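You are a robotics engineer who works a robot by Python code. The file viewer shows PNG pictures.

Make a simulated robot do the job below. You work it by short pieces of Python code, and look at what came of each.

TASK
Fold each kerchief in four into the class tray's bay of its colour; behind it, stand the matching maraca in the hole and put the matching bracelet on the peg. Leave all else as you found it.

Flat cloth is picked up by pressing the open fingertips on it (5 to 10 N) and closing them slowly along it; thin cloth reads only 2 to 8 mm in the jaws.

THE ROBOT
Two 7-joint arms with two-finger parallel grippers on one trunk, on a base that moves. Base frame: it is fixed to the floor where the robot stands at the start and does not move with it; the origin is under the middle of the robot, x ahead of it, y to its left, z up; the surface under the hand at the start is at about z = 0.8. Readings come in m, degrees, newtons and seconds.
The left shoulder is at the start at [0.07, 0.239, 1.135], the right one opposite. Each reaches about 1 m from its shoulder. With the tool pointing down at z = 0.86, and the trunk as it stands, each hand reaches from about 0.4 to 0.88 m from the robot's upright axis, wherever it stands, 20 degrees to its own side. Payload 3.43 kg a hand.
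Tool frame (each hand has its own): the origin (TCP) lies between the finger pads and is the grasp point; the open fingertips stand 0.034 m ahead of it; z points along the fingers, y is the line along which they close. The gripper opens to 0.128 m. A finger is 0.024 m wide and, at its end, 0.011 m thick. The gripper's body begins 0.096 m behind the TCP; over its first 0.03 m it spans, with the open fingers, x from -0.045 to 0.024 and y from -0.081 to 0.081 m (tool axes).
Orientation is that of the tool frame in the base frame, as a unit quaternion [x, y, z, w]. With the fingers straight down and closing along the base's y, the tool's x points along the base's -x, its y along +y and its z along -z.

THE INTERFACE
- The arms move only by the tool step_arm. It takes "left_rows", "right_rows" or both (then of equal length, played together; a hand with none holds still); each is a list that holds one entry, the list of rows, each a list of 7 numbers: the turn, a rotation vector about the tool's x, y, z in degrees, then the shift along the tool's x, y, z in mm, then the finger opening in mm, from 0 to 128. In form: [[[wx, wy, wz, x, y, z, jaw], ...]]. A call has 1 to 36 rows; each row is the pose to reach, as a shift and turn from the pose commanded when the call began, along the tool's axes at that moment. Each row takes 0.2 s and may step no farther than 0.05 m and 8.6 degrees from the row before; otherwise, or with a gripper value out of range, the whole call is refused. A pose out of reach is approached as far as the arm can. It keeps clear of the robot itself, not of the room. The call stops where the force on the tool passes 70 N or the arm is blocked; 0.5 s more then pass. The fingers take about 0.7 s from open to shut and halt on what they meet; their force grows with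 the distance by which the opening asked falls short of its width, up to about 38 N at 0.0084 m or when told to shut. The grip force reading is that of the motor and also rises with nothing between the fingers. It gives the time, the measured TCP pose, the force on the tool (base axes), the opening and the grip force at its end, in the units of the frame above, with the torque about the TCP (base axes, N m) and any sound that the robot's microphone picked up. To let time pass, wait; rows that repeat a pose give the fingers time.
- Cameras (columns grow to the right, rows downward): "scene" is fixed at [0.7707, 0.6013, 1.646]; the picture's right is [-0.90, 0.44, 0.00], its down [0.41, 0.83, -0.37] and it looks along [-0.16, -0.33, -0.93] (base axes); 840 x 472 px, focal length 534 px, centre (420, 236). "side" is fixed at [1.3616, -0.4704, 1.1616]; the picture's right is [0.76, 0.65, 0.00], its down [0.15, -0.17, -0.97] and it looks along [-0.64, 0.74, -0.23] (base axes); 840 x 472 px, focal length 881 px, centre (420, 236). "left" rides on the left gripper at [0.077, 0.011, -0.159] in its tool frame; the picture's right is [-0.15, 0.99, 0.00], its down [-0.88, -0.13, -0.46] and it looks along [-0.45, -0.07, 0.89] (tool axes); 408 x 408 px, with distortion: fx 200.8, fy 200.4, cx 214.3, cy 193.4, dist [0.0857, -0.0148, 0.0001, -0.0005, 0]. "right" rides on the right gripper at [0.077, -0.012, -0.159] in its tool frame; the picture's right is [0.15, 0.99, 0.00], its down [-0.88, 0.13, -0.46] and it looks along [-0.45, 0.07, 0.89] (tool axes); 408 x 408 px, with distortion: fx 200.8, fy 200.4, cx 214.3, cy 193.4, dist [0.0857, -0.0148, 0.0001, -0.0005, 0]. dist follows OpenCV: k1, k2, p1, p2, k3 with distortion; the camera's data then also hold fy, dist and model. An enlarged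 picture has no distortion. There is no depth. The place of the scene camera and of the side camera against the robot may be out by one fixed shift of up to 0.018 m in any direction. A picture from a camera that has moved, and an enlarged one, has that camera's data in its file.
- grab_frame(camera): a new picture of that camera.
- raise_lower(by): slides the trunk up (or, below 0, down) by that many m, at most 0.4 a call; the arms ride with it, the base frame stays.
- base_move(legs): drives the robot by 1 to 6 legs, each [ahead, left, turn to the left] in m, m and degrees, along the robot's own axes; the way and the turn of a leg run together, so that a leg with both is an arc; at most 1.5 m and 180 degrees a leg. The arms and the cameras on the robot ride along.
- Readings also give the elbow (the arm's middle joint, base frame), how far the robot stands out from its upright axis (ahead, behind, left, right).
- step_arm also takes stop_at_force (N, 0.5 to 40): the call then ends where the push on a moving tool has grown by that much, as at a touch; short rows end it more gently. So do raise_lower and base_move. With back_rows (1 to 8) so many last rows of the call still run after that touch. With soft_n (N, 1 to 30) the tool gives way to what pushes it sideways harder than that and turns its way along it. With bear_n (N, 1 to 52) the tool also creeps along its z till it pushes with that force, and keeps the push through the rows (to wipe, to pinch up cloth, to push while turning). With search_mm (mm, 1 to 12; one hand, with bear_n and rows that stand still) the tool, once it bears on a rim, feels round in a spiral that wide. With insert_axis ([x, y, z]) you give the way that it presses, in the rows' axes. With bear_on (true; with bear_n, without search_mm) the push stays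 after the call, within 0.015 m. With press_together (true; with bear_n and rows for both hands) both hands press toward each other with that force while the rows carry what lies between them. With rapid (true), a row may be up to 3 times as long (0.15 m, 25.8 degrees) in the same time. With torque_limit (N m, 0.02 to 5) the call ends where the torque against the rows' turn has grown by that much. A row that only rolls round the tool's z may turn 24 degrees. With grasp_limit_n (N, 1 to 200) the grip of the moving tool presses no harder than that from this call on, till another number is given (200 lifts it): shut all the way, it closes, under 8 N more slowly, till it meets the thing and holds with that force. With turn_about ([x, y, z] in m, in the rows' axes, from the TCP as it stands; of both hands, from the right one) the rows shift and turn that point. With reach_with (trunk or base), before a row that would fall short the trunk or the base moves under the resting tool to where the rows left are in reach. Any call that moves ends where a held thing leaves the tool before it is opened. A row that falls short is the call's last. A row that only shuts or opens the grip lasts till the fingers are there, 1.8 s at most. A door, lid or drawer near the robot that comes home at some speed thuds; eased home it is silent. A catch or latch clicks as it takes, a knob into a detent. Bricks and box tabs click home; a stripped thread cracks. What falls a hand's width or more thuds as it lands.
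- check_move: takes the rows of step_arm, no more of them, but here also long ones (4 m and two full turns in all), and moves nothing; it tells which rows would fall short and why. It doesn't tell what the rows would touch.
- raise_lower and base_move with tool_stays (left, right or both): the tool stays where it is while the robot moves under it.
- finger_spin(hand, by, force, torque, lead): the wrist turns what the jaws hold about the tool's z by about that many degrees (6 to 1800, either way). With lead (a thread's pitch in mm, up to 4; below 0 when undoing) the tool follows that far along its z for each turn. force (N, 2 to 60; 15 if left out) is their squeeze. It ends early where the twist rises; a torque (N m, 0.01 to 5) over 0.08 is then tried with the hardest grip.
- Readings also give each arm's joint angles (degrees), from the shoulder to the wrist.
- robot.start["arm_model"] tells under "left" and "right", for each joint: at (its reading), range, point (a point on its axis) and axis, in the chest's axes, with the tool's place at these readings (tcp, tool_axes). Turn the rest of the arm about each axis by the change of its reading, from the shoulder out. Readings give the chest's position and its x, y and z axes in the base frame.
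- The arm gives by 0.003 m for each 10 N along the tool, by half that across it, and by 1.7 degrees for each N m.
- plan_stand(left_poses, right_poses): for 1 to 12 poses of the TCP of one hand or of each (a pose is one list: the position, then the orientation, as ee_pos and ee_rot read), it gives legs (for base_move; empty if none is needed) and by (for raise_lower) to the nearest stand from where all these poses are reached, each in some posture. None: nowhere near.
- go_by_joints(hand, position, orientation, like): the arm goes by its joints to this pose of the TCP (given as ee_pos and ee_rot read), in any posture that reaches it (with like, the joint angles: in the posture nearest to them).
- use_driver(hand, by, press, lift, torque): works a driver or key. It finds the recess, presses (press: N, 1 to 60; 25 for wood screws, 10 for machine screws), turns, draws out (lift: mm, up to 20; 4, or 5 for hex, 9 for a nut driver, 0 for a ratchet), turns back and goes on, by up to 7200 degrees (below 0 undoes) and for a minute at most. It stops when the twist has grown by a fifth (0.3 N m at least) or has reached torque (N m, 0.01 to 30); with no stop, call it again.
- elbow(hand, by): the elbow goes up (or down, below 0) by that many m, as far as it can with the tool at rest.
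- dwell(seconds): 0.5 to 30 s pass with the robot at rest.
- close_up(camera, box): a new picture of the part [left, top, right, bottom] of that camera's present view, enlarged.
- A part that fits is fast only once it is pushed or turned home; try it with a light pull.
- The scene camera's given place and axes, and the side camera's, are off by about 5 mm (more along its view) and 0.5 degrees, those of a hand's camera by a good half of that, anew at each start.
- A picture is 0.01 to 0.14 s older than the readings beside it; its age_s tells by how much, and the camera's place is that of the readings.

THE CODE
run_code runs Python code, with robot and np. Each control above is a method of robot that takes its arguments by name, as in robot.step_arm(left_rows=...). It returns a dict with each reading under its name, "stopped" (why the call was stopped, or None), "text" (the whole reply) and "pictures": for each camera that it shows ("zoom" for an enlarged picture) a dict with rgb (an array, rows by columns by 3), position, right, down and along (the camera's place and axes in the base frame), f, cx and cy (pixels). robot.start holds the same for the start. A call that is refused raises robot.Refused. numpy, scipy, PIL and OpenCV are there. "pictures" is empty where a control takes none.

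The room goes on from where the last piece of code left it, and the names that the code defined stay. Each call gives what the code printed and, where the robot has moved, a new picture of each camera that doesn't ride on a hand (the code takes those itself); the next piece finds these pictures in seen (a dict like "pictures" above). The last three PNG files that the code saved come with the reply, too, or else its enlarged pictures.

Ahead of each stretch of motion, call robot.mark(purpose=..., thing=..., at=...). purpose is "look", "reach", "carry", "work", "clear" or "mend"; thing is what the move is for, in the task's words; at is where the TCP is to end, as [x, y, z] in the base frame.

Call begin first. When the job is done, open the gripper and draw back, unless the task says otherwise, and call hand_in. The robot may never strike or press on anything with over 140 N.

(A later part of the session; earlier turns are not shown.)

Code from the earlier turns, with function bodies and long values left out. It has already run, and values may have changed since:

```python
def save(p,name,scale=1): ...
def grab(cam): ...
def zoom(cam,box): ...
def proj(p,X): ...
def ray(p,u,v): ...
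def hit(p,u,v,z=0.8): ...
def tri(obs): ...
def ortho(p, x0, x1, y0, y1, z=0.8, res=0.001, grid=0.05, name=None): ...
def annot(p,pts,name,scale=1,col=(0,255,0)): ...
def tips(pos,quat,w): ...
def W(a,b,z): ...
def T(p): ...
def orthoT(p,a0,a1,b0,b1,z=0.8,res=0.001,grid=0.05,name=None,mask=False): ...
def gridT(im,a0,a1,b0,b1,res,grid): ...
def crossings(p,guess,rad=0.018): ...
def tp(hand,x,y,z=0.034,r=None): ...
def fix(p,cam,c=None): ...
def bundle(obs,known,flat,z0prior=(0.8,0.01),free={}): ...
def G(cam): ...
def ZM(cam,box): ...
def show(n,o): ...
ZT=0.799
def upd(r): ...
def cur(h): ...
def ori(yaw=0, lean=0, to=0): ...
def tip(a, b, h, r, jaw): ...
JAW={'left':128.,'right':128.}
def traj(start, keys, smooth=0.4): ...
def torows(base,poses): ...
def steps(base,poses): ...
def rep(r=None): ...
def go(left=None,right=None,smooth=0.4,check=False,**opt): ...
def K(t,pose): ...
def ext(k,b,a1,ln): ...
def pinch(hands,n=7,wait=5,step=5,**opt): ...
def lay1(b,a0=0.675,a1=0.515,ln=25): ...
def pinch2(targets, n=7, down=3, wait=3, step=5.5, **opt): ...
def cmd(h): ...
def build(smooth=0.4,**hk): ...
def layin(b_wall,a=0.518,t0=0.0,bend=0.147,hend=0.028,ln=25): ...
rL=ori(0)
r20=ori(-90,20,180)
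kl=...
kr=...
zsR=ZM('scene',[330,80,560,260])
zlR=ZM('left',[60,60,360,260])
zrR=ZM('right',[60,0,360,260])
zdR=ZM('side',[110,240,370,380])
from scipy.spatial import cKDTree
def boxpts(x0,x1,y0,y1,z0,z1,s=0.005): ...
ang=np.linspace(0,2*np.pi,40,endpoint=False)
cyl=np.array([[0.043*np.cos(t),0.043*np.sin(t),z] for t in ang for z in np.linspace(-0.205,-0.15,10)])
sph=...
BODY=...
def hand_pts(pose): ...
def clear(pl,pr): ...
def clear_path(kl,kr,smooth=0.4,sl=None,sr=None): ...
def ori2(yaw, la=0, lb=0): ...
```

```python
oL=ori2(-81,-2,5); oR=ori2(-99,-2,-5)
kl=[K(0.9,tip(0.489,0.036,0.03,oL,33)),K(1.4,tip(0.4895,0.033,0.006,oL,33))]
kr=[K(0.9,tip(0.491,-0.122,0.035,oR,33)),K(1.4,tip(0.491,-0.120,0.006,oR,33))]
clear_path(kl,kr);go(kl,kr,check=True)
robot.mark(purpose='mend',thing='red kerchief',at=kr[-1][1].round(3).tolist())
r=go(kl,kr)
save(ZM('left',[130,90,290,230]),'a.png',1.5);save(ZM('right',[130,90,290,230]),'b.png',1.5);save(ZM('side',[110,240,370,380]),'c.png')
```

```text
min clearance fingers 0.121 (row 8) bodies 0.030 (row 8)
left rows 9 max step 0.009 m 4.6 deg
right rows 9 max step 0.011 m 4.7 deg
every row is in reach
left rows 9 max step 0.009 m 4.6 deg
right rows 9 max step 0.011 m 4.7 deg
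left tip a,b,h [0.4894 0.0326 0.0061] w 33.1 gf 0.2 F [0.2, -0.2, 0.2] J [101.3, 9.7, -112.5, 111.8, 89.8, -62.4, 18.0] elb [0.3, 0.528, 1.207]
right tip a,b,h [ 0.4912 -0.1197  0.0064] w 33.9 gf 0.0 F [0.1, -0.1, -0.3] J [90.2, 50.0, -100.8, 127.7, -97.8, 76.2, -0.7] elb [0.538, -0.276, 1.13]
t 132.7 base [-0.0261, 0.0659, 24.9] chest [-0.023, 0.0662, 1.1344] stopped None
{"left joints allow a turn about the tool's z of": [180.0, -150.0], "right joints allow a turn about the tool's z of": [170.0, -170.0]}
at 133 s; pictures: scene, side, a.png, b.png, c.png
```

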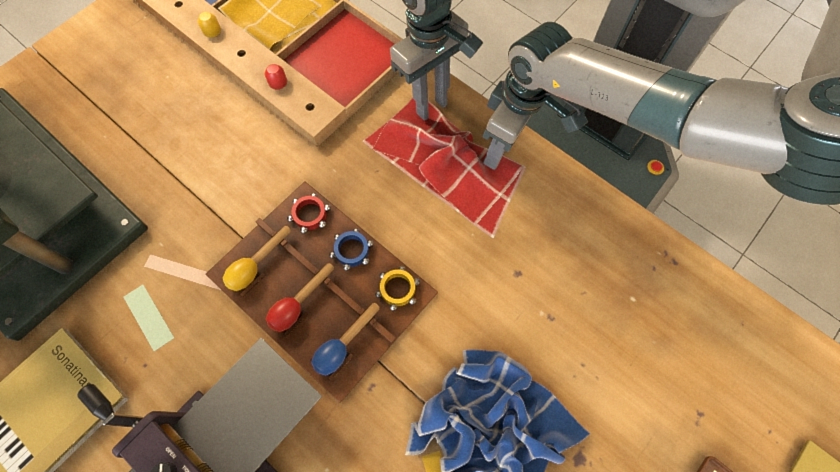

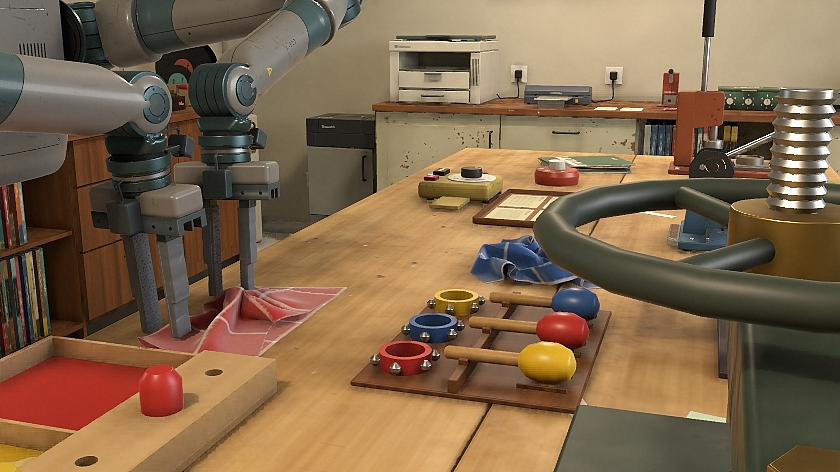

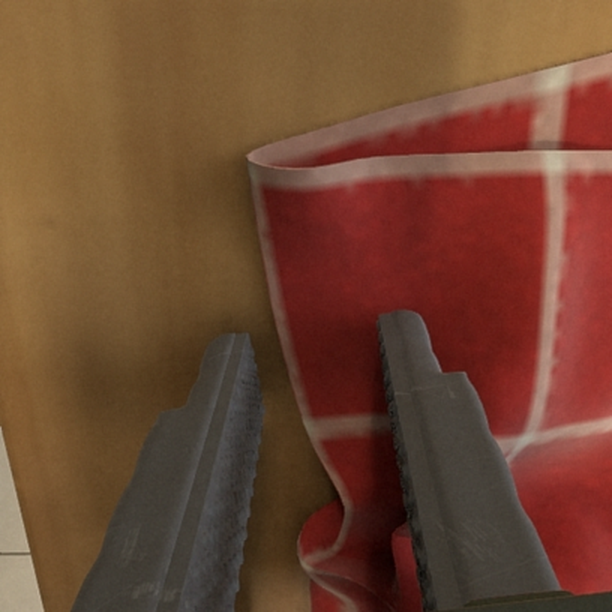

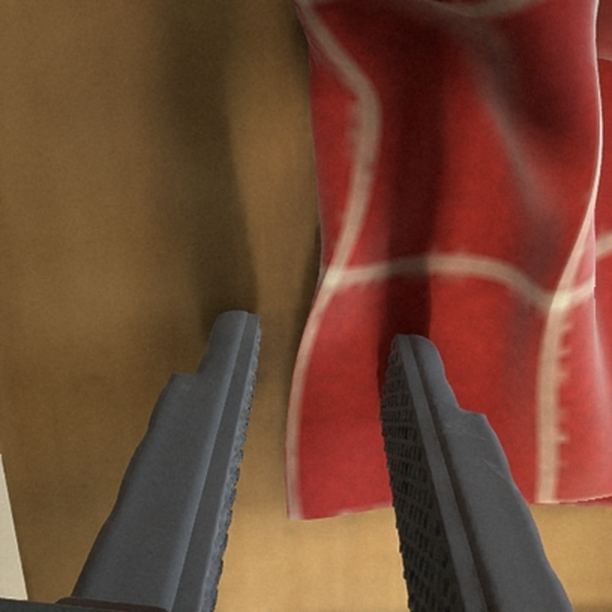

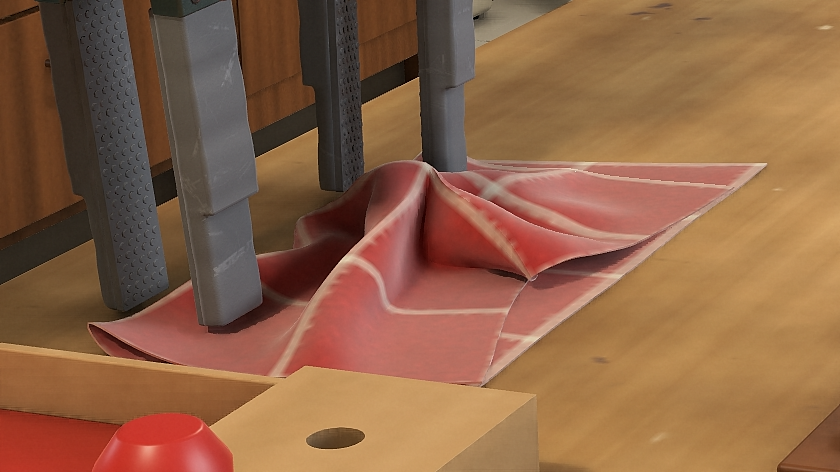

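```python
def sweep_rows(w0,sign=1,wait=3,step=5):
    js=list(np.linspace(w0,7,int(np.ceil((w0-7)/step))+1)[1:])+[0]
    rows=[[0,0,0,0,0,0,w0]]*wait+[[0,0,0,0,sign*(w0-max(j,2))/2,0,float(j)] for j in js]
    return rows+[rows[-1]]
r=upd(robot.step_arm(left_rows=[sweep_rows(33)],right_rows=[sweep_rows(33)],bear_n=3));JAW['left']=JAW['right']=0.;rep(r)
save(ZM('left',[130,90,290,230]),'a.png',1.5);save(ZM('right',[130,90,290,230]),'b.png',1.5);save(ZM('side',[110,240,370,380]),'c.png')
```

```text
left tip a,b,h [0.5044 0.035  0.0027] w 0.0 gf 11.1 F [-1.1, -0.4, 2.6] J [100.6, 10.1, -112.5, 109.3, 90.4, -62.7, 15.0] elb [0.299, 0.531, 1.201]
right tip a,b,h [ 0.5067 -0.122   0.0035] w 1.9 gf 33.6 F [-1.0, -0.5, 3.2] J [89.8, 49.7, -100.5, 124.7, -97.2, 75.9, -3.4] elb [0.538, -0.274, 1.128]
t 135.2 base [-0.0261, 0.0659, 24.9] chest [-0.0236, 0.0661, 1.1344] stopped None
{"left joints allow a turn about the tool's z of": [180.0, -180.0], "right joints allow a turn about the tool's z of": [170.0, -170.0]}
at 135 s; pictures: scene, side, a.png, b.png, c.png
```

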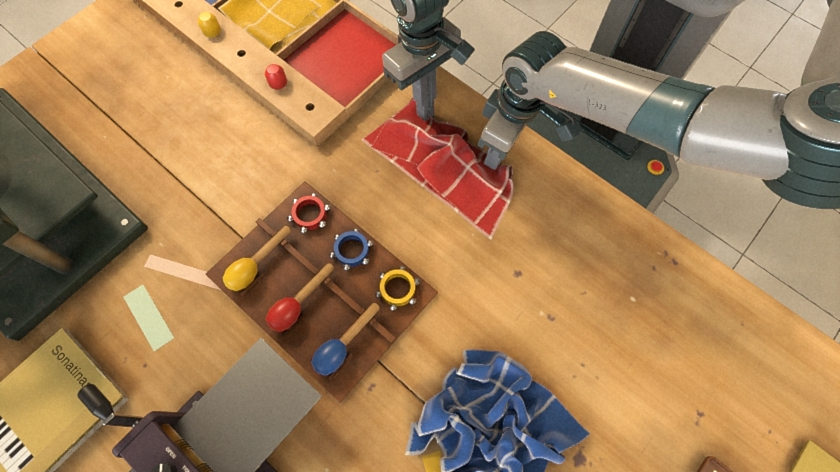

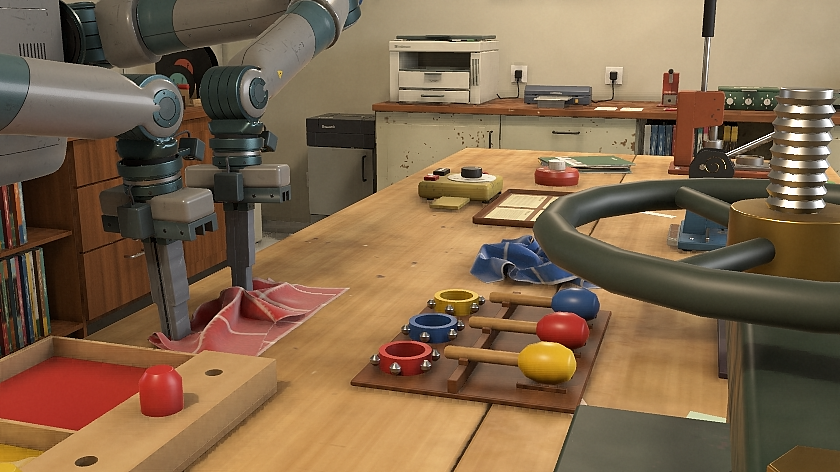

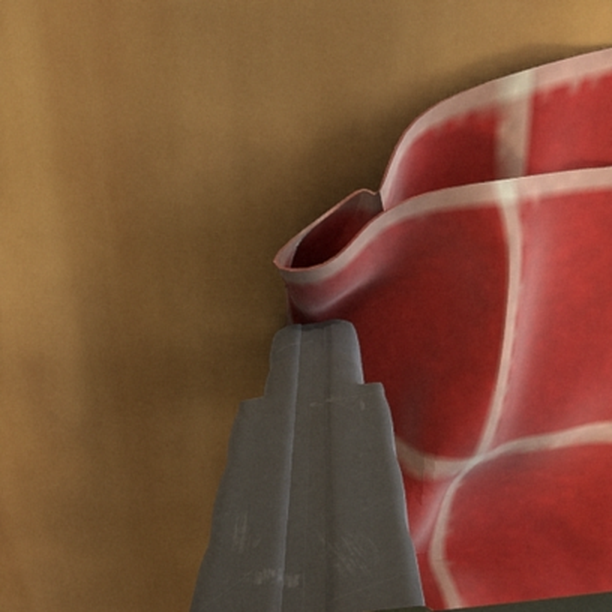

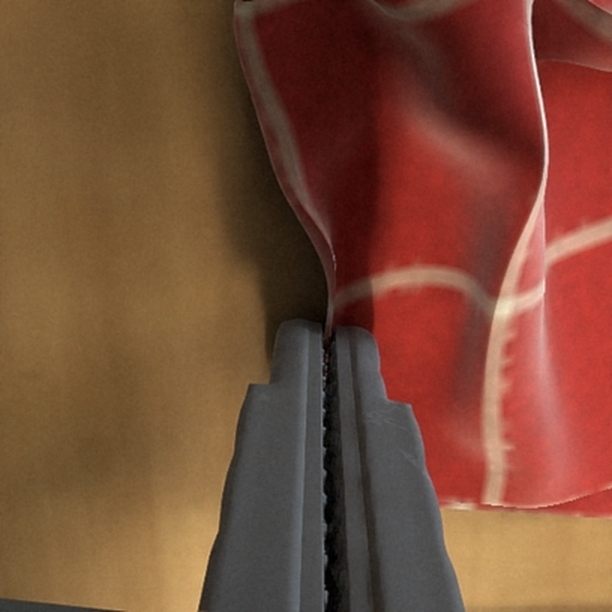

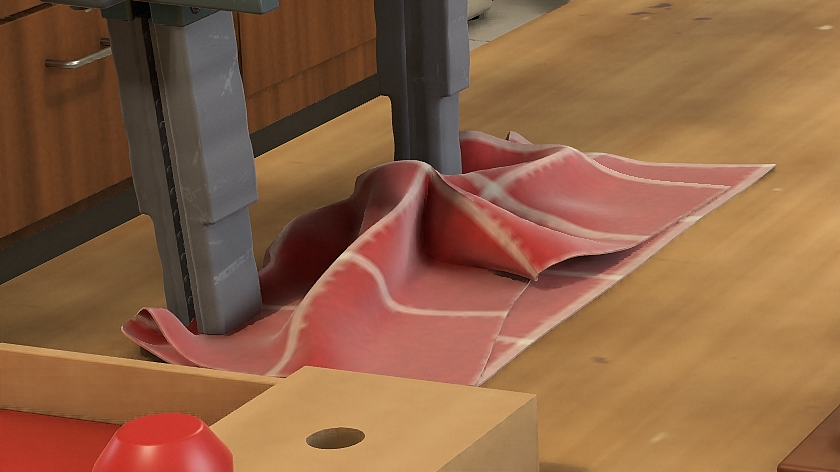

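```python
kl=[K(0.3,tip(0.5044,0.035,0.018,oL,0)),K(0.8,tip(0.503,0.038,0.035,oL,36))]
robot.mark(purpose='mend',thing='red kerchief',at=kl[-1][1].round(3).tolist())
r=go(kl,smooth=0.2)
zl=ZM('left',[130,90,290,230]);zr=ZM('right',[100,0,300,200]);zs=ZM('scene',[420,120,560,250])
save(zl,'a.png',1.5);save(zr,'b.png',1.5);save(zs,'c.png')
```

```text
left rows 5 max step 0.010 m 0.1 deg
left tip a,b,h [0.5034 0.0377 0.0339] w 36.0 gf 0.1 F [0.5, 0.0, -0.2] J [102.8, 11.3, -110.1, 110.1, 93.9, -64.6, 13.7] elb [0.292, 0.537, 1.219]
right tip a,b,h [ 0.507  -0.122   0.0035] w 1.9 gf 33.1 F [-0.9, -0.2, 3.0] J [89.8, 49.7, -100.5, 124.7, -97.3, 75.9, -3.4] elb [0.538, -0.274, 1.128]
t 136.7 base [-0.0261, 0.0659, 24.9] chest [-0.0233, 0.0662, 1.1344] stopped None
{"left joints allow a turn about the tool's z of": [180.0, -160.0]}
at 137 s; pictures: scene, side, a.png, b.png, c.png
```

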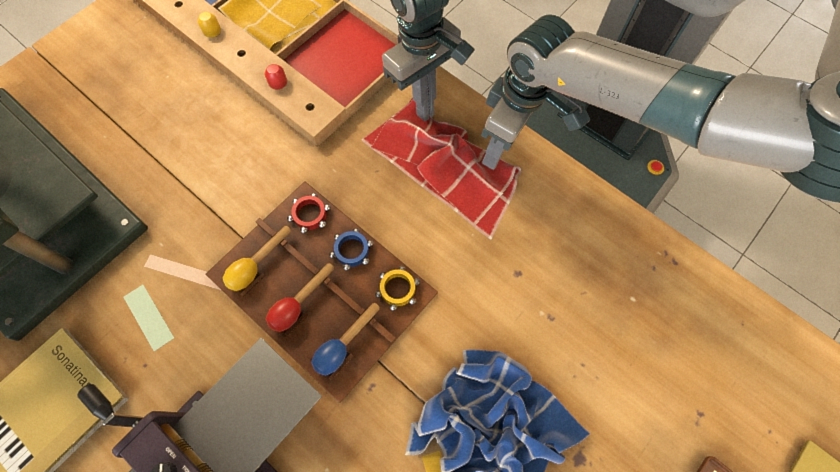

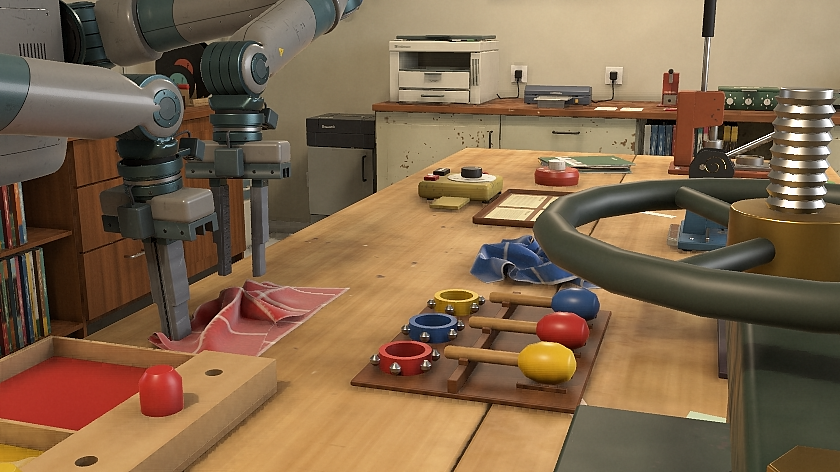

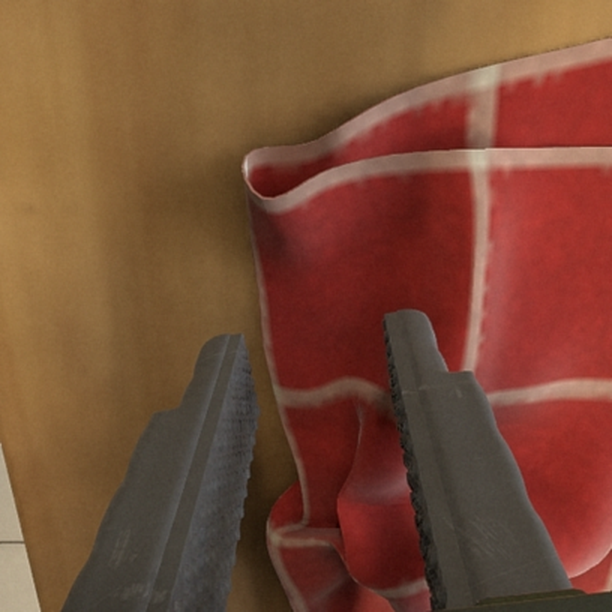

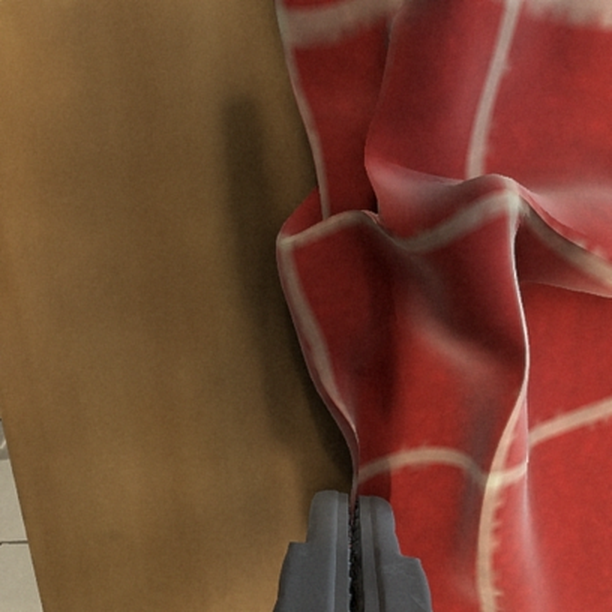

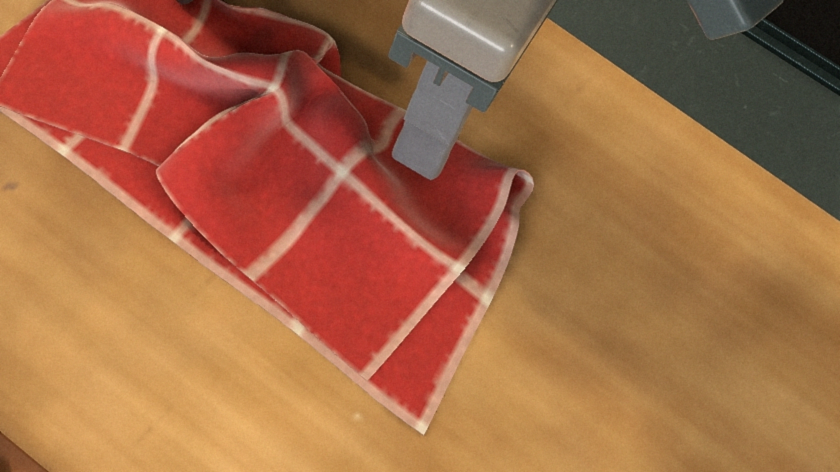

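```python
for uv in [(252,230),(262,300),(272,370),(278,400),(300,470)]:
    print(uv,T(hit(zl,uv[0]/1.5,uv[1]/1.5,ZT+0.003)).round(4))
print(T(hit(zr,287/1.5,35/1.5,ZT+0.003)).round(4), T(hit(zs,383,140,ZT+0.003)).round(4))
show('q',[(zl,278/1.5,400/1.5),(zr,287/1.5,35/1.5)])
show('corner',[(zl,246/1.5,160/1.5),(zs,525,175)])
```

```text
(252, 230) [0.4854 0.0639 0.802 ]
(262, 300) [0.4877 0.0428 0.802 ]
(272, 370) [0.4902 0.0195 0.802 ]
(278, 400) [0.4919 0.0088 0.802 ]
(300, 470) [ 0.499  -0.0185  0.802 ]
[0.4936 0.0065 0.802 ] [0.514  0.0131 0.802 ]
q [0.4927 0.0074 0.7995] [0.0008, 0.0008]
corner [0.4843 0.0808 0.8029] [0.0023, 0.0023]
at 137 s; pictures: none, as the robot has not moved
```

```python
oL=ori2(-84,0,0); oR2=ori2(-99,-2,-13)
kl=[K(0.6,tip(0.495,0.036,0.022,oL,32)),K(1.0,tip(0.494,0.036,0.006,oL,32))]
kr=[K(0.5,tip(0.507,-0.122,0.009,oR2,0))]
clear_path(kl,kr,0.2)
r=go(kl,kr,smooth=0.2)
r=upd(robot.step_arm(left_rows=[sweep_rows(32,wait=4,step=4)],bear_n=6));JAW['left']=0.;rep(r)
save(ZM('left',[130,90,290,230]),'a.png',1.5);save(ZM('right',[100,0,300,200]),'b.png',1.5);save(ZM('scene',[420,120,560,250]),'c.png')
```

```text
min clearance fingers 0.132 (row 4) bodies 0.037 (row 1)
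left rows 6 max step 0.008 m 2.0 deg
right rows 6 max step 0.003 m 3.1 deg
left tip a,b,h [0.4947 0.0365 0.0062] w 33.0 gf 0.0 F [-0.6, 0.4, 0.0] J [101.4, 7.2, -112.5, 107.2, 95.0, -66.7, 11.0] elb [0.309, 0.511, 1.208]
right tip a,b,h [ 0.5065 -0.1225  0.0091] w 1.9 gf 33.6 F [0.4, -0.3, -0.9] J [87.9, 54.9, -98.1, 124.9, -94.8, 69.7, -9.4] elb [0.523, -0.31, 1.12]
t 138.2 base [-0.0261, 0.0659, 24.9] chest [-0.0229, 0.0659, 1.1347] stopped None
{"left joints allow a turn about the tool's z of": [180.0, -160.0], "right joints allow a turn about the tool's z of": [180.0, -160.0]}
left tip a,b,h [0.5086 0.0373 0.0018] w 2.1 gf 34.7 F [-1.5, -0.3, 5.6] J [100.6, 7.3, -112.6, 104.8, 94.9, -67.0, 8.2] elb [0.31, 0.512, 1.202]
right tip a,b,h [ 0.5066 -0.1224  0.0094] w 1.9 gf 33.7 F [0.1, -0.2, -0.9] J [87.9, 54.9, -98.1, 124.8, -94.8, 69.7, -9.4] elb [0.523, -0.309, 1.12]
t 141.1 base [-0.0261, 0.0659, 24.9] chest [-0.0235, 0.0658, 1.1347] stopped None
{"left joints allow a turn about the tool's z of": [180.0, -190.0]}
at 141 s; pictures: scene, side, a.png, b.png, c.png
```

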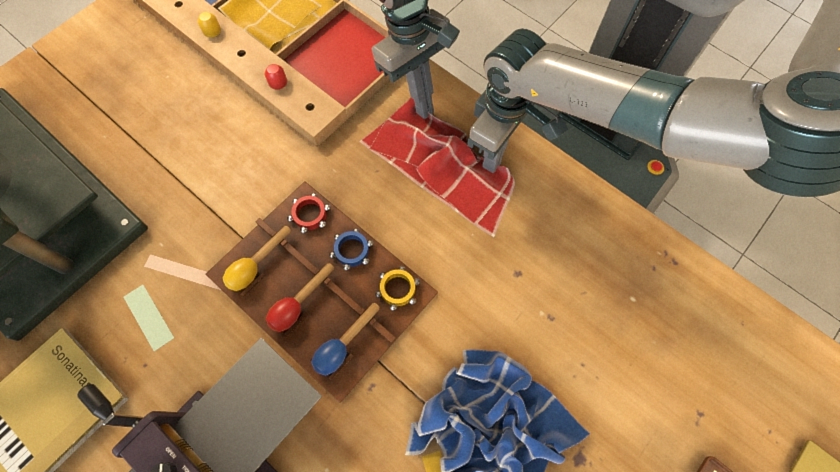

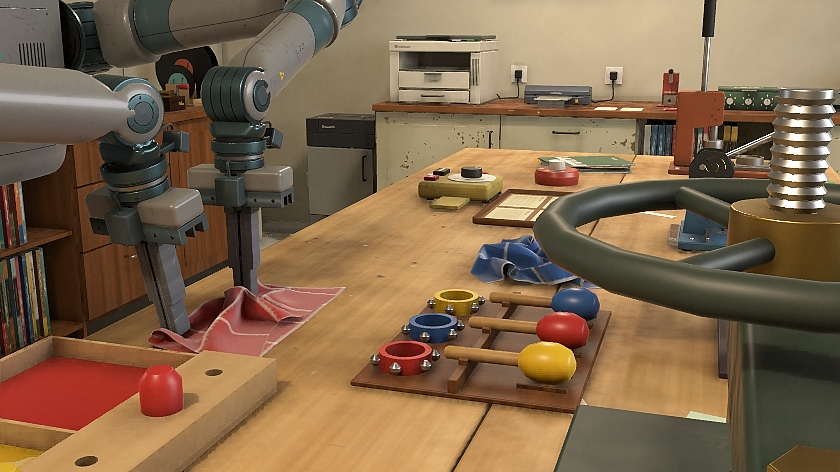

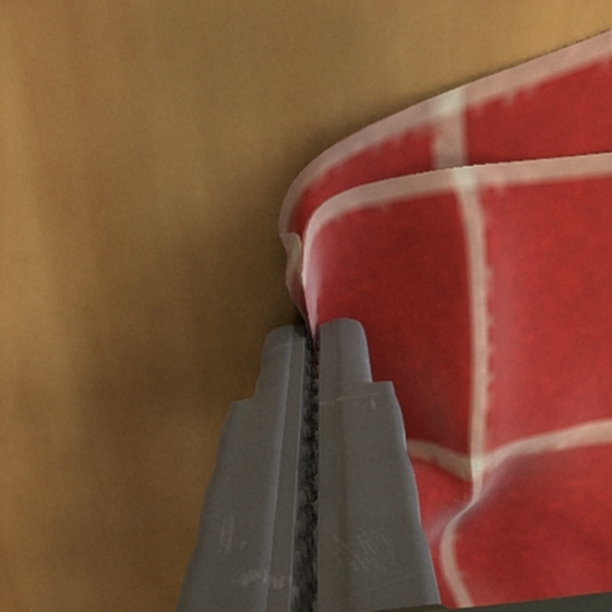

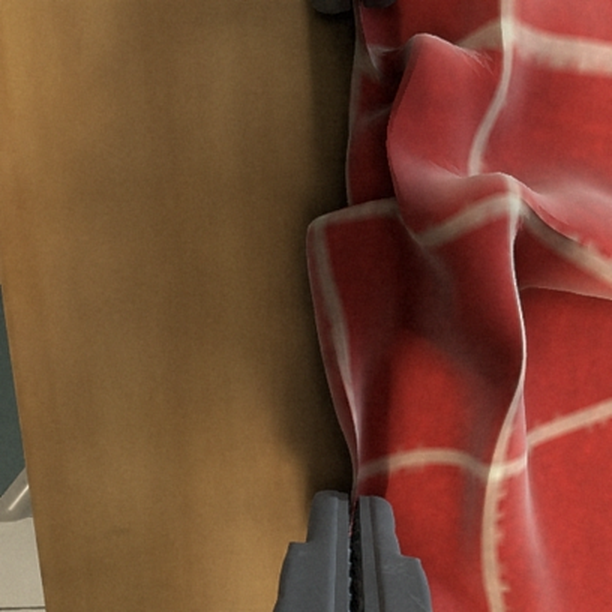

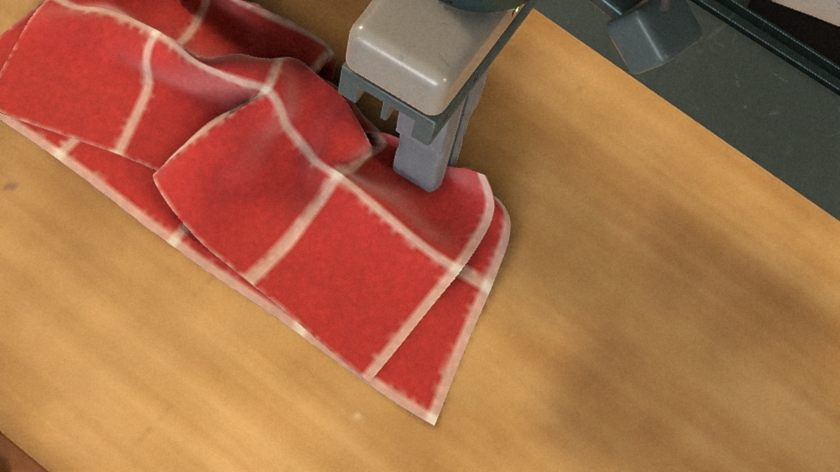

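```python
kl=[K(0.3,tip(0.509,0.040,0.02,ori2(-85),0)),K(1.0,tip(0.535,0.060,0.075,ori2(-90),0)),K(1.9,tip(0.57,0.062,0.175,ori2(-90),0))]
kr=[K(0.3,tip(0.507,-0.124,0.02,ori2(-97,-1,-11),0)),K(1.0,tip(0.535,-0.140,0.075,ori2(-90,0,-5),0)),K(1.9,tip(0.57,-0.142,0.175,ori2(-90,0,-5),0))]
clear_path(kl,kr)
robot.mark(purpose='work',thing='red kerchief',at=kr[-1][1].round(3).tolist())
r=go(kl,kr)
save(ZM('left',[110,40,310,240]),'a.png',1.5);save(ZM('scene',[330,60,560,240]),'b.png');save(ZM('side',[120,150,420,370]),'c.png')
```

```text
min clearance fingers 0.134 (row 1) bodies 0.050 (row 1)
left rows 12 max step 0.024 m 1.4 deg
right rows 12 max step 0.024 m 2.6 deg
left tip a,b,h [0.5695 0.0595 0.176 ] w 2.1 gf 34.3 F [3.2, -8.4, -0.5] J [112.0, 12.1, -102.4, 94.8, 110.9, -80.2, -13.0] elb [0.271, 0.532, 1.287]
right tip a,b,h [ 0.5702 -0.1392  0.1754] w 1.9 gf 33.3 F [-4.1, 8.3, -0.7] J [104.5, 47.8, -92.3, 109.5, -75.4, 89.5, -26.3] elb [0.535, -0.264, 1.211]
t 144.0 base [-0.0261, 0.0659, 24.9] chest [-0.0227, 0.0664, 1.1341] stopped None
{"left joints allow a turn about the tool's z of": [160.0, -220.0], "right joints allow a turn about the tool's z of": [200.0, -140.0]}
at 145 s; pictures: scene, side, a.png, b.png, c.png
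```

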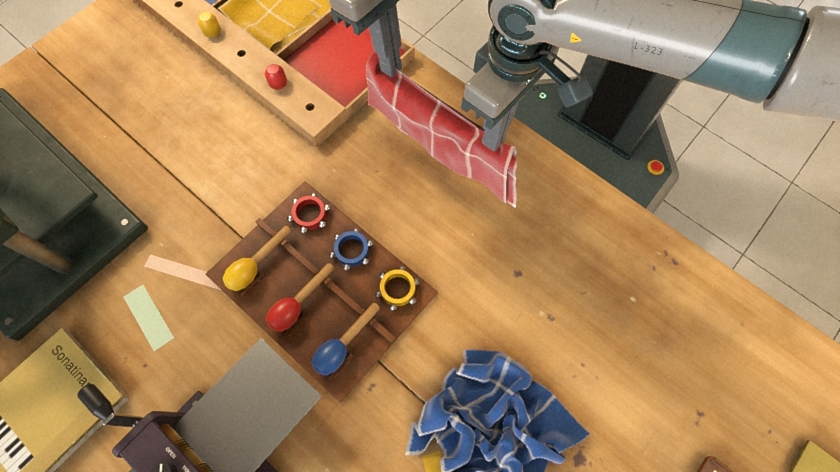

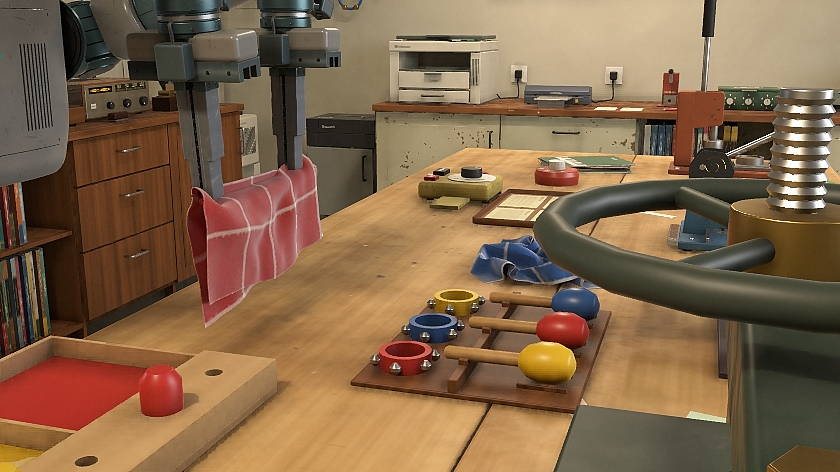

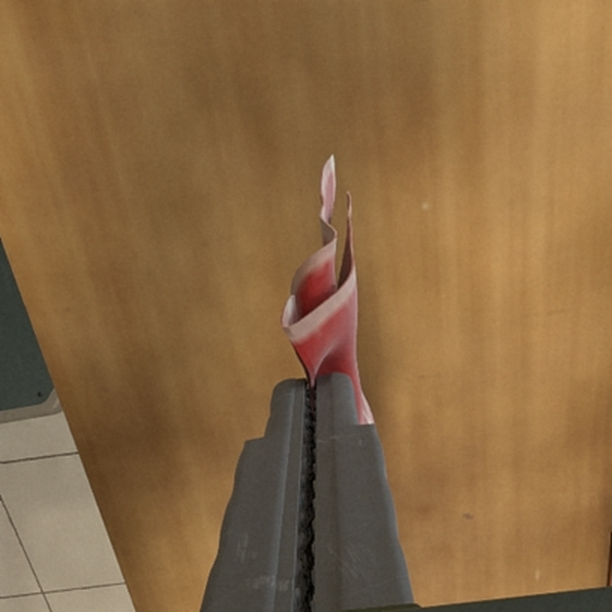

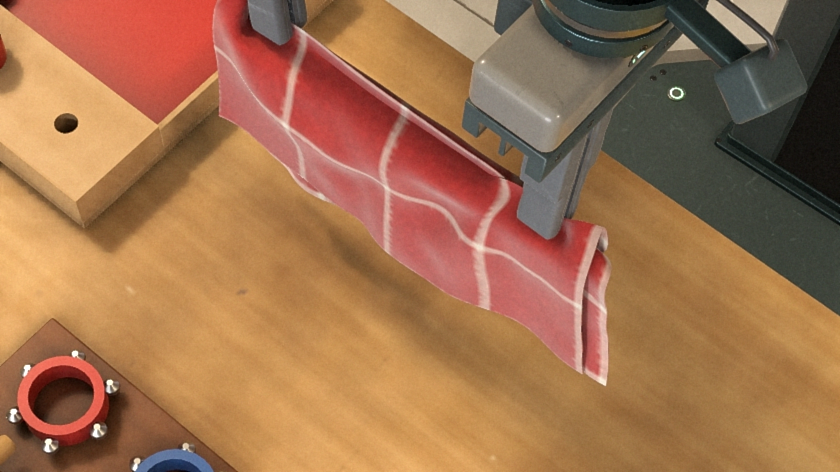

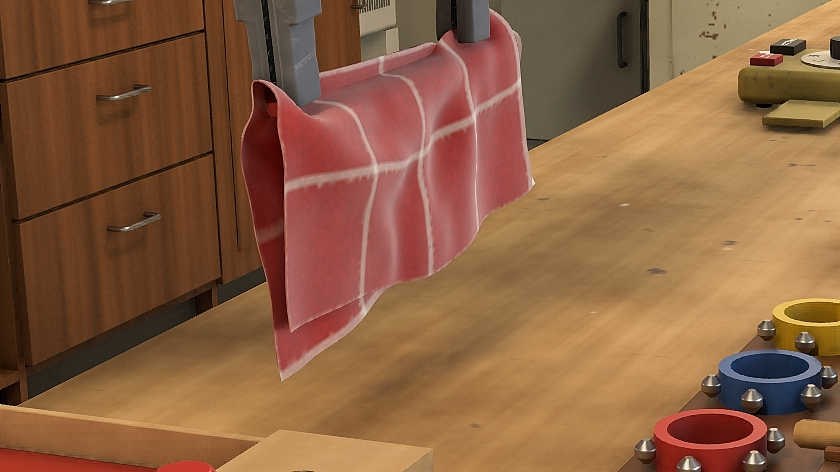

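```python
def rel(h,d,t=0.4):
    p,q,j=cmd(h);return [K(t,(p+W(*d),q,j))]
r=go(rel('left',(0,-0.0062,0)),rel('right',(0,0.0062,0)),smooth=0.2)
zs=ZM('scene',[330,40,560,220]);zd=ZM('side',[120,140,420,360]);zl=ZM('left',[110,40,310,240])
save(zl,'a.png',1.5);save(zs,'b.png');save(zd,'c.png')
```

```text
left rows 3 max step 0.003 m 0.0 deg
right rows 3 max step 0.003 m 0.0 deg
left tip a,b,h [0.5703 0.057  0.1746] w 2.1 gf 34.1 F [-0.1, 0.3, -0.1] J [111.9, 11.2, -102.5, 94.0, 110.7, -80.8, -12.7] elb [0.275, 0.527, 1.287]
right tip a,b,h [ 0.5696 -0.1361  0.1743] w 1.9 gf 33.5 F [-0.2, 0.2, -0.6] J [104.5, 47.2, -92.4, 109.6, -75.7, 89.8, -25.4] elb [0.536, -0.259, 1.212]
t 146.5 base [-0.0261, 0.0659, 24.9] chest [-0.0227, 0.0664, 1.1341] stopped None
{"left joints allow a turn about the tool's z of": [160.0, -220.0], "right joints allow a turn about the tool's z of": [200.0, -150.0]}
at 146 s; pictures: scene, side, a.png, b.png, c.png
```

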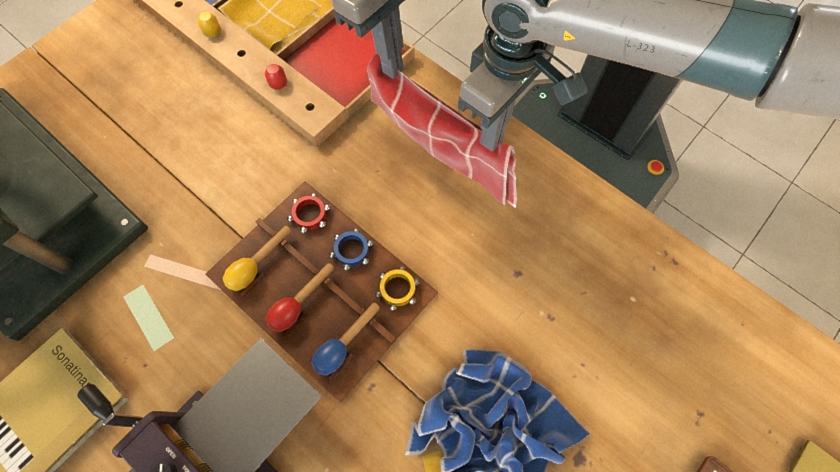

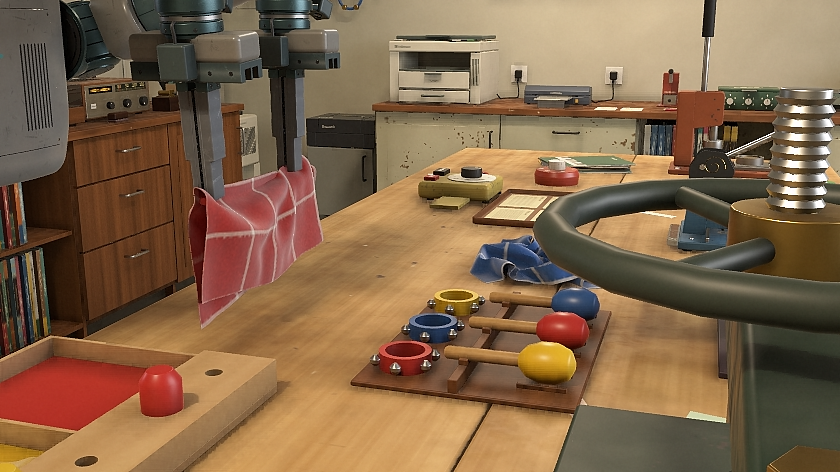

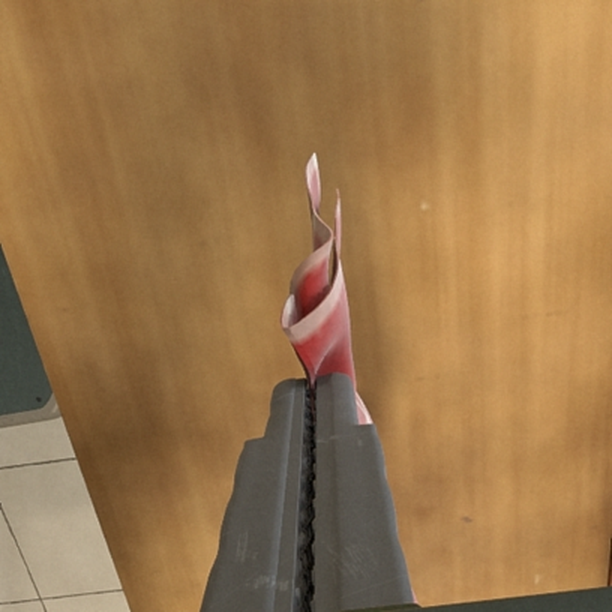

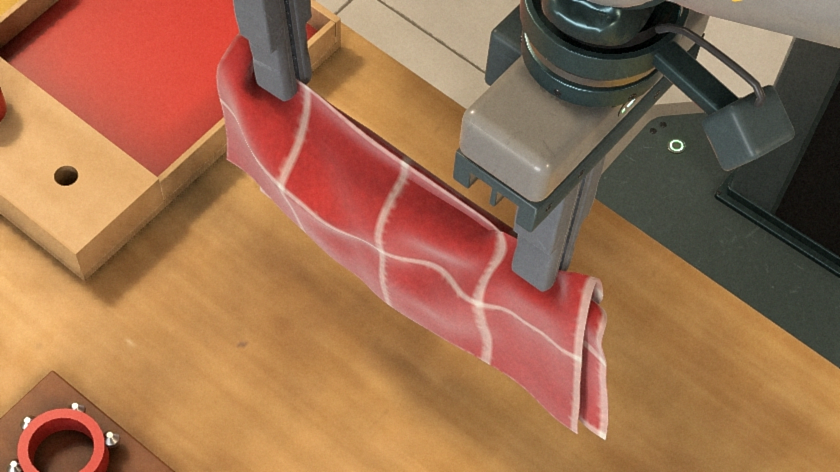

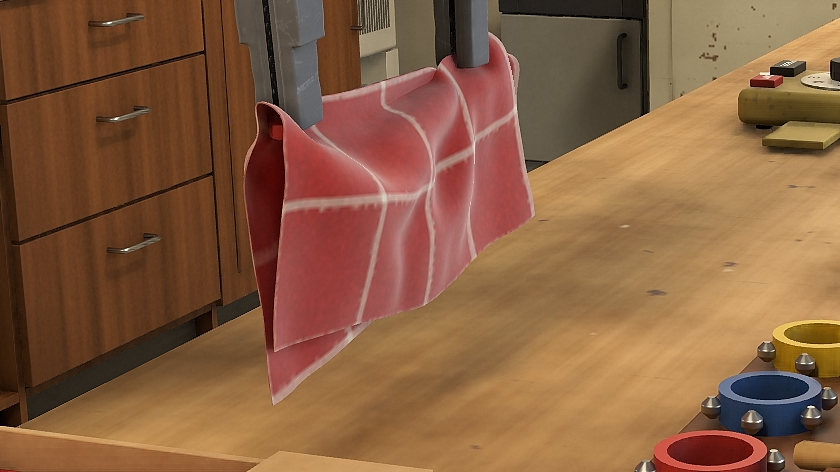

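```python
def onb(p,u,v,a=None,b=None):
    o,d=ray(p,u,v);o=T(o);d=T(d)
    t=(a-o[0])/d[0] if a is not None else (b-o[1])/d[1]
    q=o+t*d;q[2]-=ZT;return q.round(4)
def sh(n,o):
    X_,e=tri(o);q=T(X_);q[2]-=ZT;print(n,q.round(4),e);return q
sh('far flap R corner',[(zs,228,159),(zd,275,350)])
sh('far flap L corner',[(zs,577,433),(zd,534,215),(zl,338/1.5,189/1.5)])
sh('near flap L corner',[(zs,606,439),(zl,314/1.5,153/1.5)])
sh('mid top',[(zs,405,162),(zd,384,84)])
sh('mid centre cross',[(zs,380,252),(zd,432,183)])
sh('mid bottom',[(zs,389,304),(zd,426,304)])
sh('Lq top',[(zs,500,232),(zd,437,68)])
sh('Lq cross',[(zs,480,305),(zd,475,150)])
sh('Rq cross',[(zs,282,190),(zd,384,200)])
sh('Lq bottom',[(zs,488,360),(zd,472,259)])
print('near flap R corner',onb(zd,273,403,b=-0.19),onb(zd,275,350,b=-0.19),'R shoulder',onb(zd,260,102,b=-0.185))
save(ZM('right',[110,0,310,220]),'a.png',2)
save(ZM('side',[170,150,290,240]),'b.png')
```

```text
far flap R corner [ 0.5816 -0.1827  0.069 ] [0.0, 0.0]
far flap L corner [0.5887 0.1155 0.0693] [0.0003, 0.0004, 0.0005]
near flap L corner [0.5799 0.1309 0.0682] [0.0005, 0.0005]
mid top [ 0.5709 -0.0423  0.18  ] [0.001, 0.001]
mid centre cross [ 0.5966 -0.0374  0.1238] [0.0001, 0.0001]
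mid bottom [ 0.5884 -0.0357  0.0525] [0.0006, 0.0006]
Lq top [0.5694 0.0266 0.1776] [0.0001, 0.0001]
Lq cross [0.5887 0.0328 0.1287] [0.0006, 0.0006]
Rq cross [ 0.6054 -0.1083  0.1305] [0.0004, 0.0004]
Lq bottom [0.5809 0.0403 0.0589] [0.0004, 0.0004]
near flap R corner [ 0.5834 -0.19    0.0438] [ 0.5863 -0.19    0.0717] R shoulder [ 0.5829 -0.185   0.1946]
at 146 s; pictures: a.png, b.png
```

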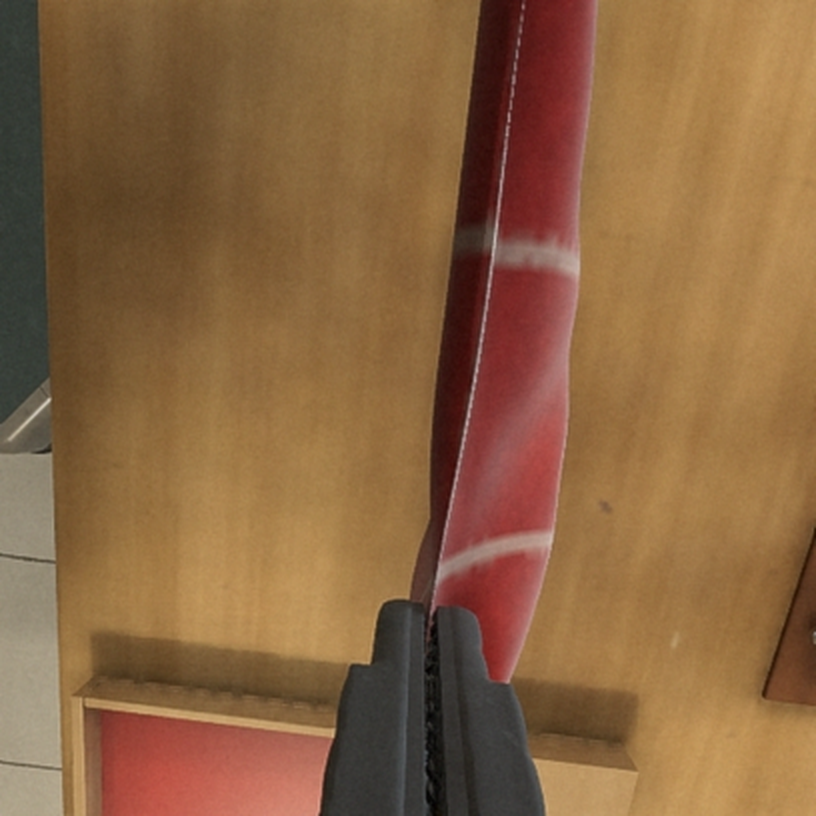

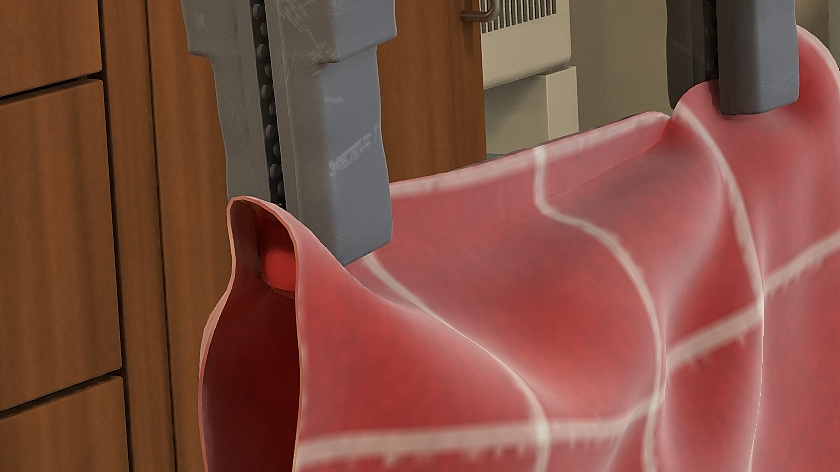

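```python
bl,br=0.058,-0.134
def lay2(b,lb): return [K(0.6,tip(0.51,b,0.135,ori2(-90,0,lb),0)),K(1.1,tip(0.525,b,0.098,ori2(-90,3,lb),0)),K(2.5,tip(0.652,b,0.018,ori2(-90,20,lb*0.5),0)),K(2.7,tip(0.665,b,0.013,ori2(-90,20,lb*0.5),0))]
kl=lay2(bl,0);kr=lay2(br,-4)
clear_path(kl,kr);go(kl,kr,check=True)
robot.mark(purpose='mend',thing='red kerchief',at=kr[-1][1].round(3).tolist())
r=go(kl,kr)
save(ZM('left',[110,40,310,240]),'a.png',1.5);save(ZM('right',[60,0,310,240]),'b.png',1.5);save(ZM('side',[130,230,430,400]),'c.png')
```

```text
min clearance fingers 0.168 (row 3) bodies 0.044 (row 14)
left rows 16 max step 0.024 m 2.4 deg
right rows 16 max step 0.024 m 2.4 deg
every row is in reach
left rows 16 max step 0.024 m 2.4 deg
right rows 16 max step 0.024 m 2.4 deg
left tip a,b,h [0.6654 0.0574 0.0132] w 2.1 gf 34.4 F [0.4, -1.5, 2.0] J [89.7, -4.1, -105.2, 42.3, 114.7, -94.0, -47.3] elb [0.347, 0.435, 1.125]
right tip a,b,h [ 0.6655 -0.1343  0.0128] w 1.9 gf 33.0 F [-0.8, -0.1, 0.5] J [88.7, 28.6, -98.7, 66.7, -73.5, 94.7, -50.4] elb [0.566, -0.119, 1.122]
t 150.2 base [-0.0261, 0.0659, 24.9] chest [-0.0219, 0.0668, 1.135] stopped None
{"left joints allow a turn about the tool's z of": [120.0, -230.0], "right joints allow a turn about the tool's z of": [240.0, -120.0]}
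at 150 s; pictures: scene, side, a.png, b.png, c.png
```

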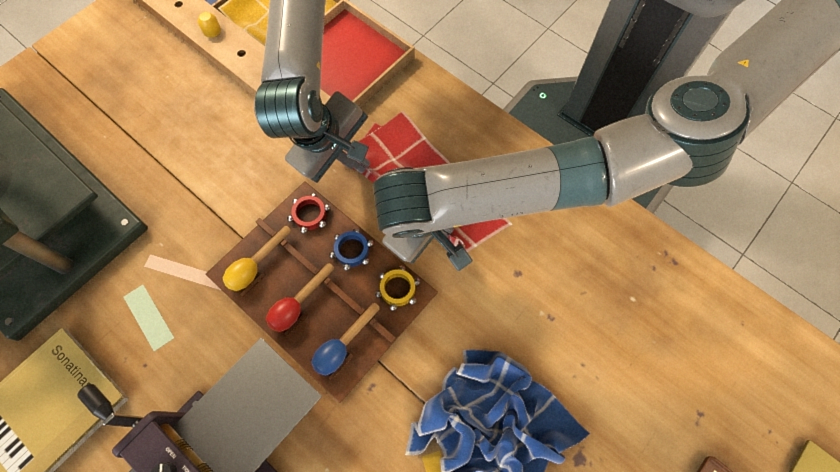

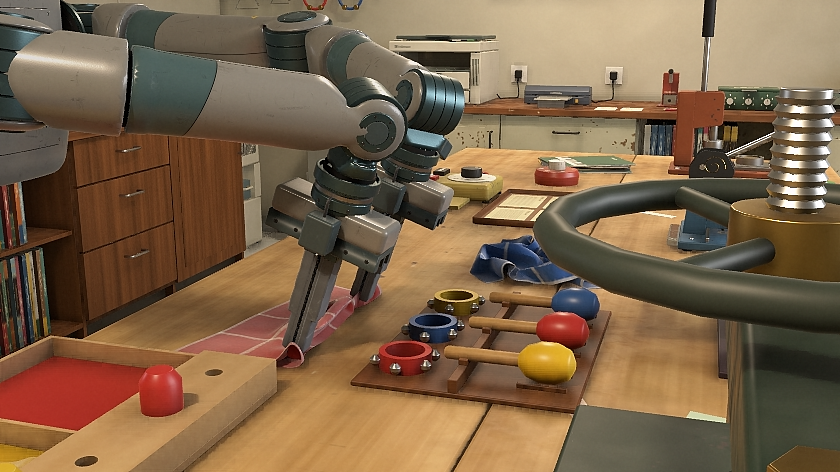

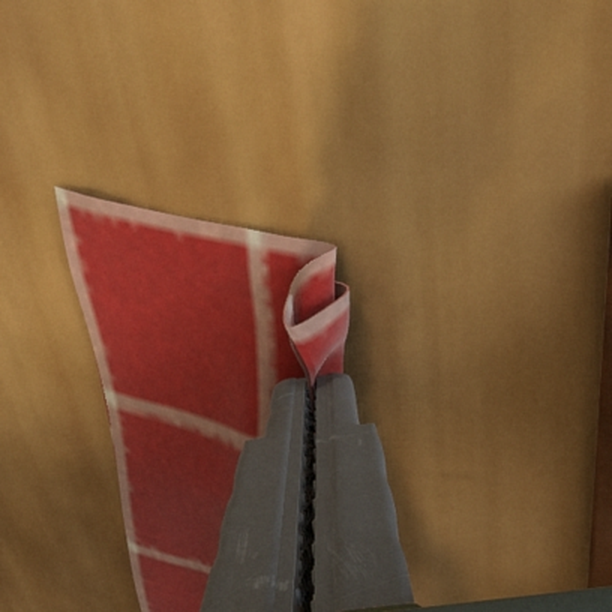

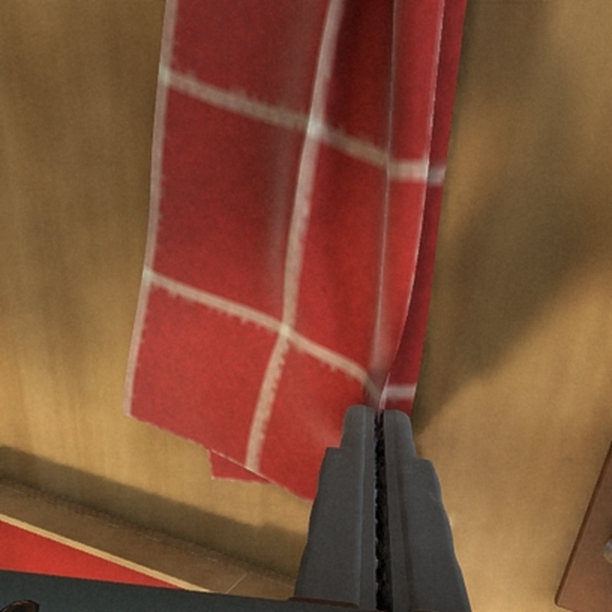

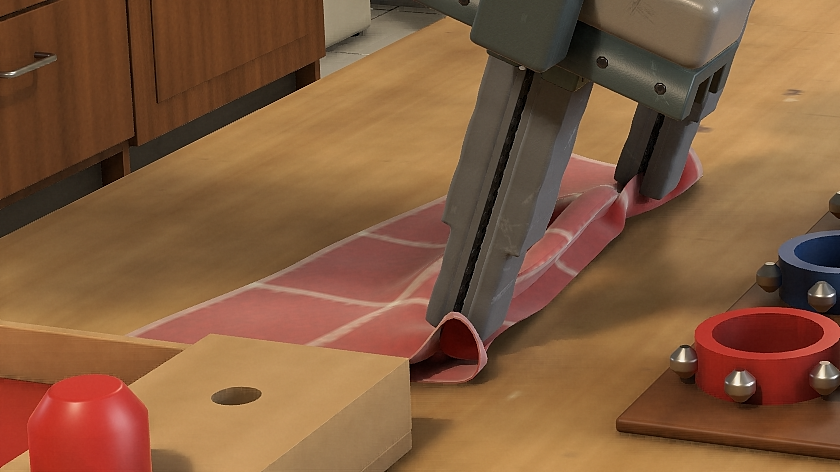

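```python
rF=ori(-90)
def reld(b,lb): return [K(0.4,tip(0.667,b,0.014,ori2(-90,20,lb),30)),K(0.9,tip(0.678,b,0.05,ori2(-90,16,lb),32)),K(1.7,tip(0.622,b,0.045,ori2(-90,2,0),34)),K(2.2,tip(0.613,b,0.007,rF,34))]
kl=reld(0.0575,0);kr=reld(-0.1345,-2)
clear_path(kl,kr)
r=go(kl,kr)
save(ZM('left',[110,40,310,240]),'a.png',1.5);save(ZM('right',[60,0,310,240]),'b.png',1.5);save(ZM('side',[130,230,430,400]),'c.png')
```

```text
min clearance fingers 0.168 (row 1) bodies 0.038 (row 10)
left rows 13 max step 0.016 m 3.5 deg
right rows 13 max step 0.016 m 3.5 deg
left tip a,b,h [0.6119 0.0578 0.0069] w 34.1 gf 0.0 F [-0.5, 0.1, 0.4] J [98.9, 7.8, -112.1, 86.6, 100.6, -70.0, -16.7] elb [0.31, 0.516, 1.189]
right tip a,b,h [ 0.6124 -0.1354  0.0072] w 33.8 gf 0.0 F [0.4, -0.4, 0.2] J [92.3, 41.2, -102.0, 102.5, -90.8, 79.5, -27.0] elb [0.556, -0.213, 1.142]
t 153.3 base [-0.0261, 0.0659, 24.9] chest [-0.0224, 0.0666, 1.1349] stopped None
{"left joints allow a turn about the tool's z of": [150.0, -210.0], "right joints allow a turn about the tool's z of": [200.0, -140.0]}
at 153 s; pictures: scene, side, a.png, b.png, c.png
```

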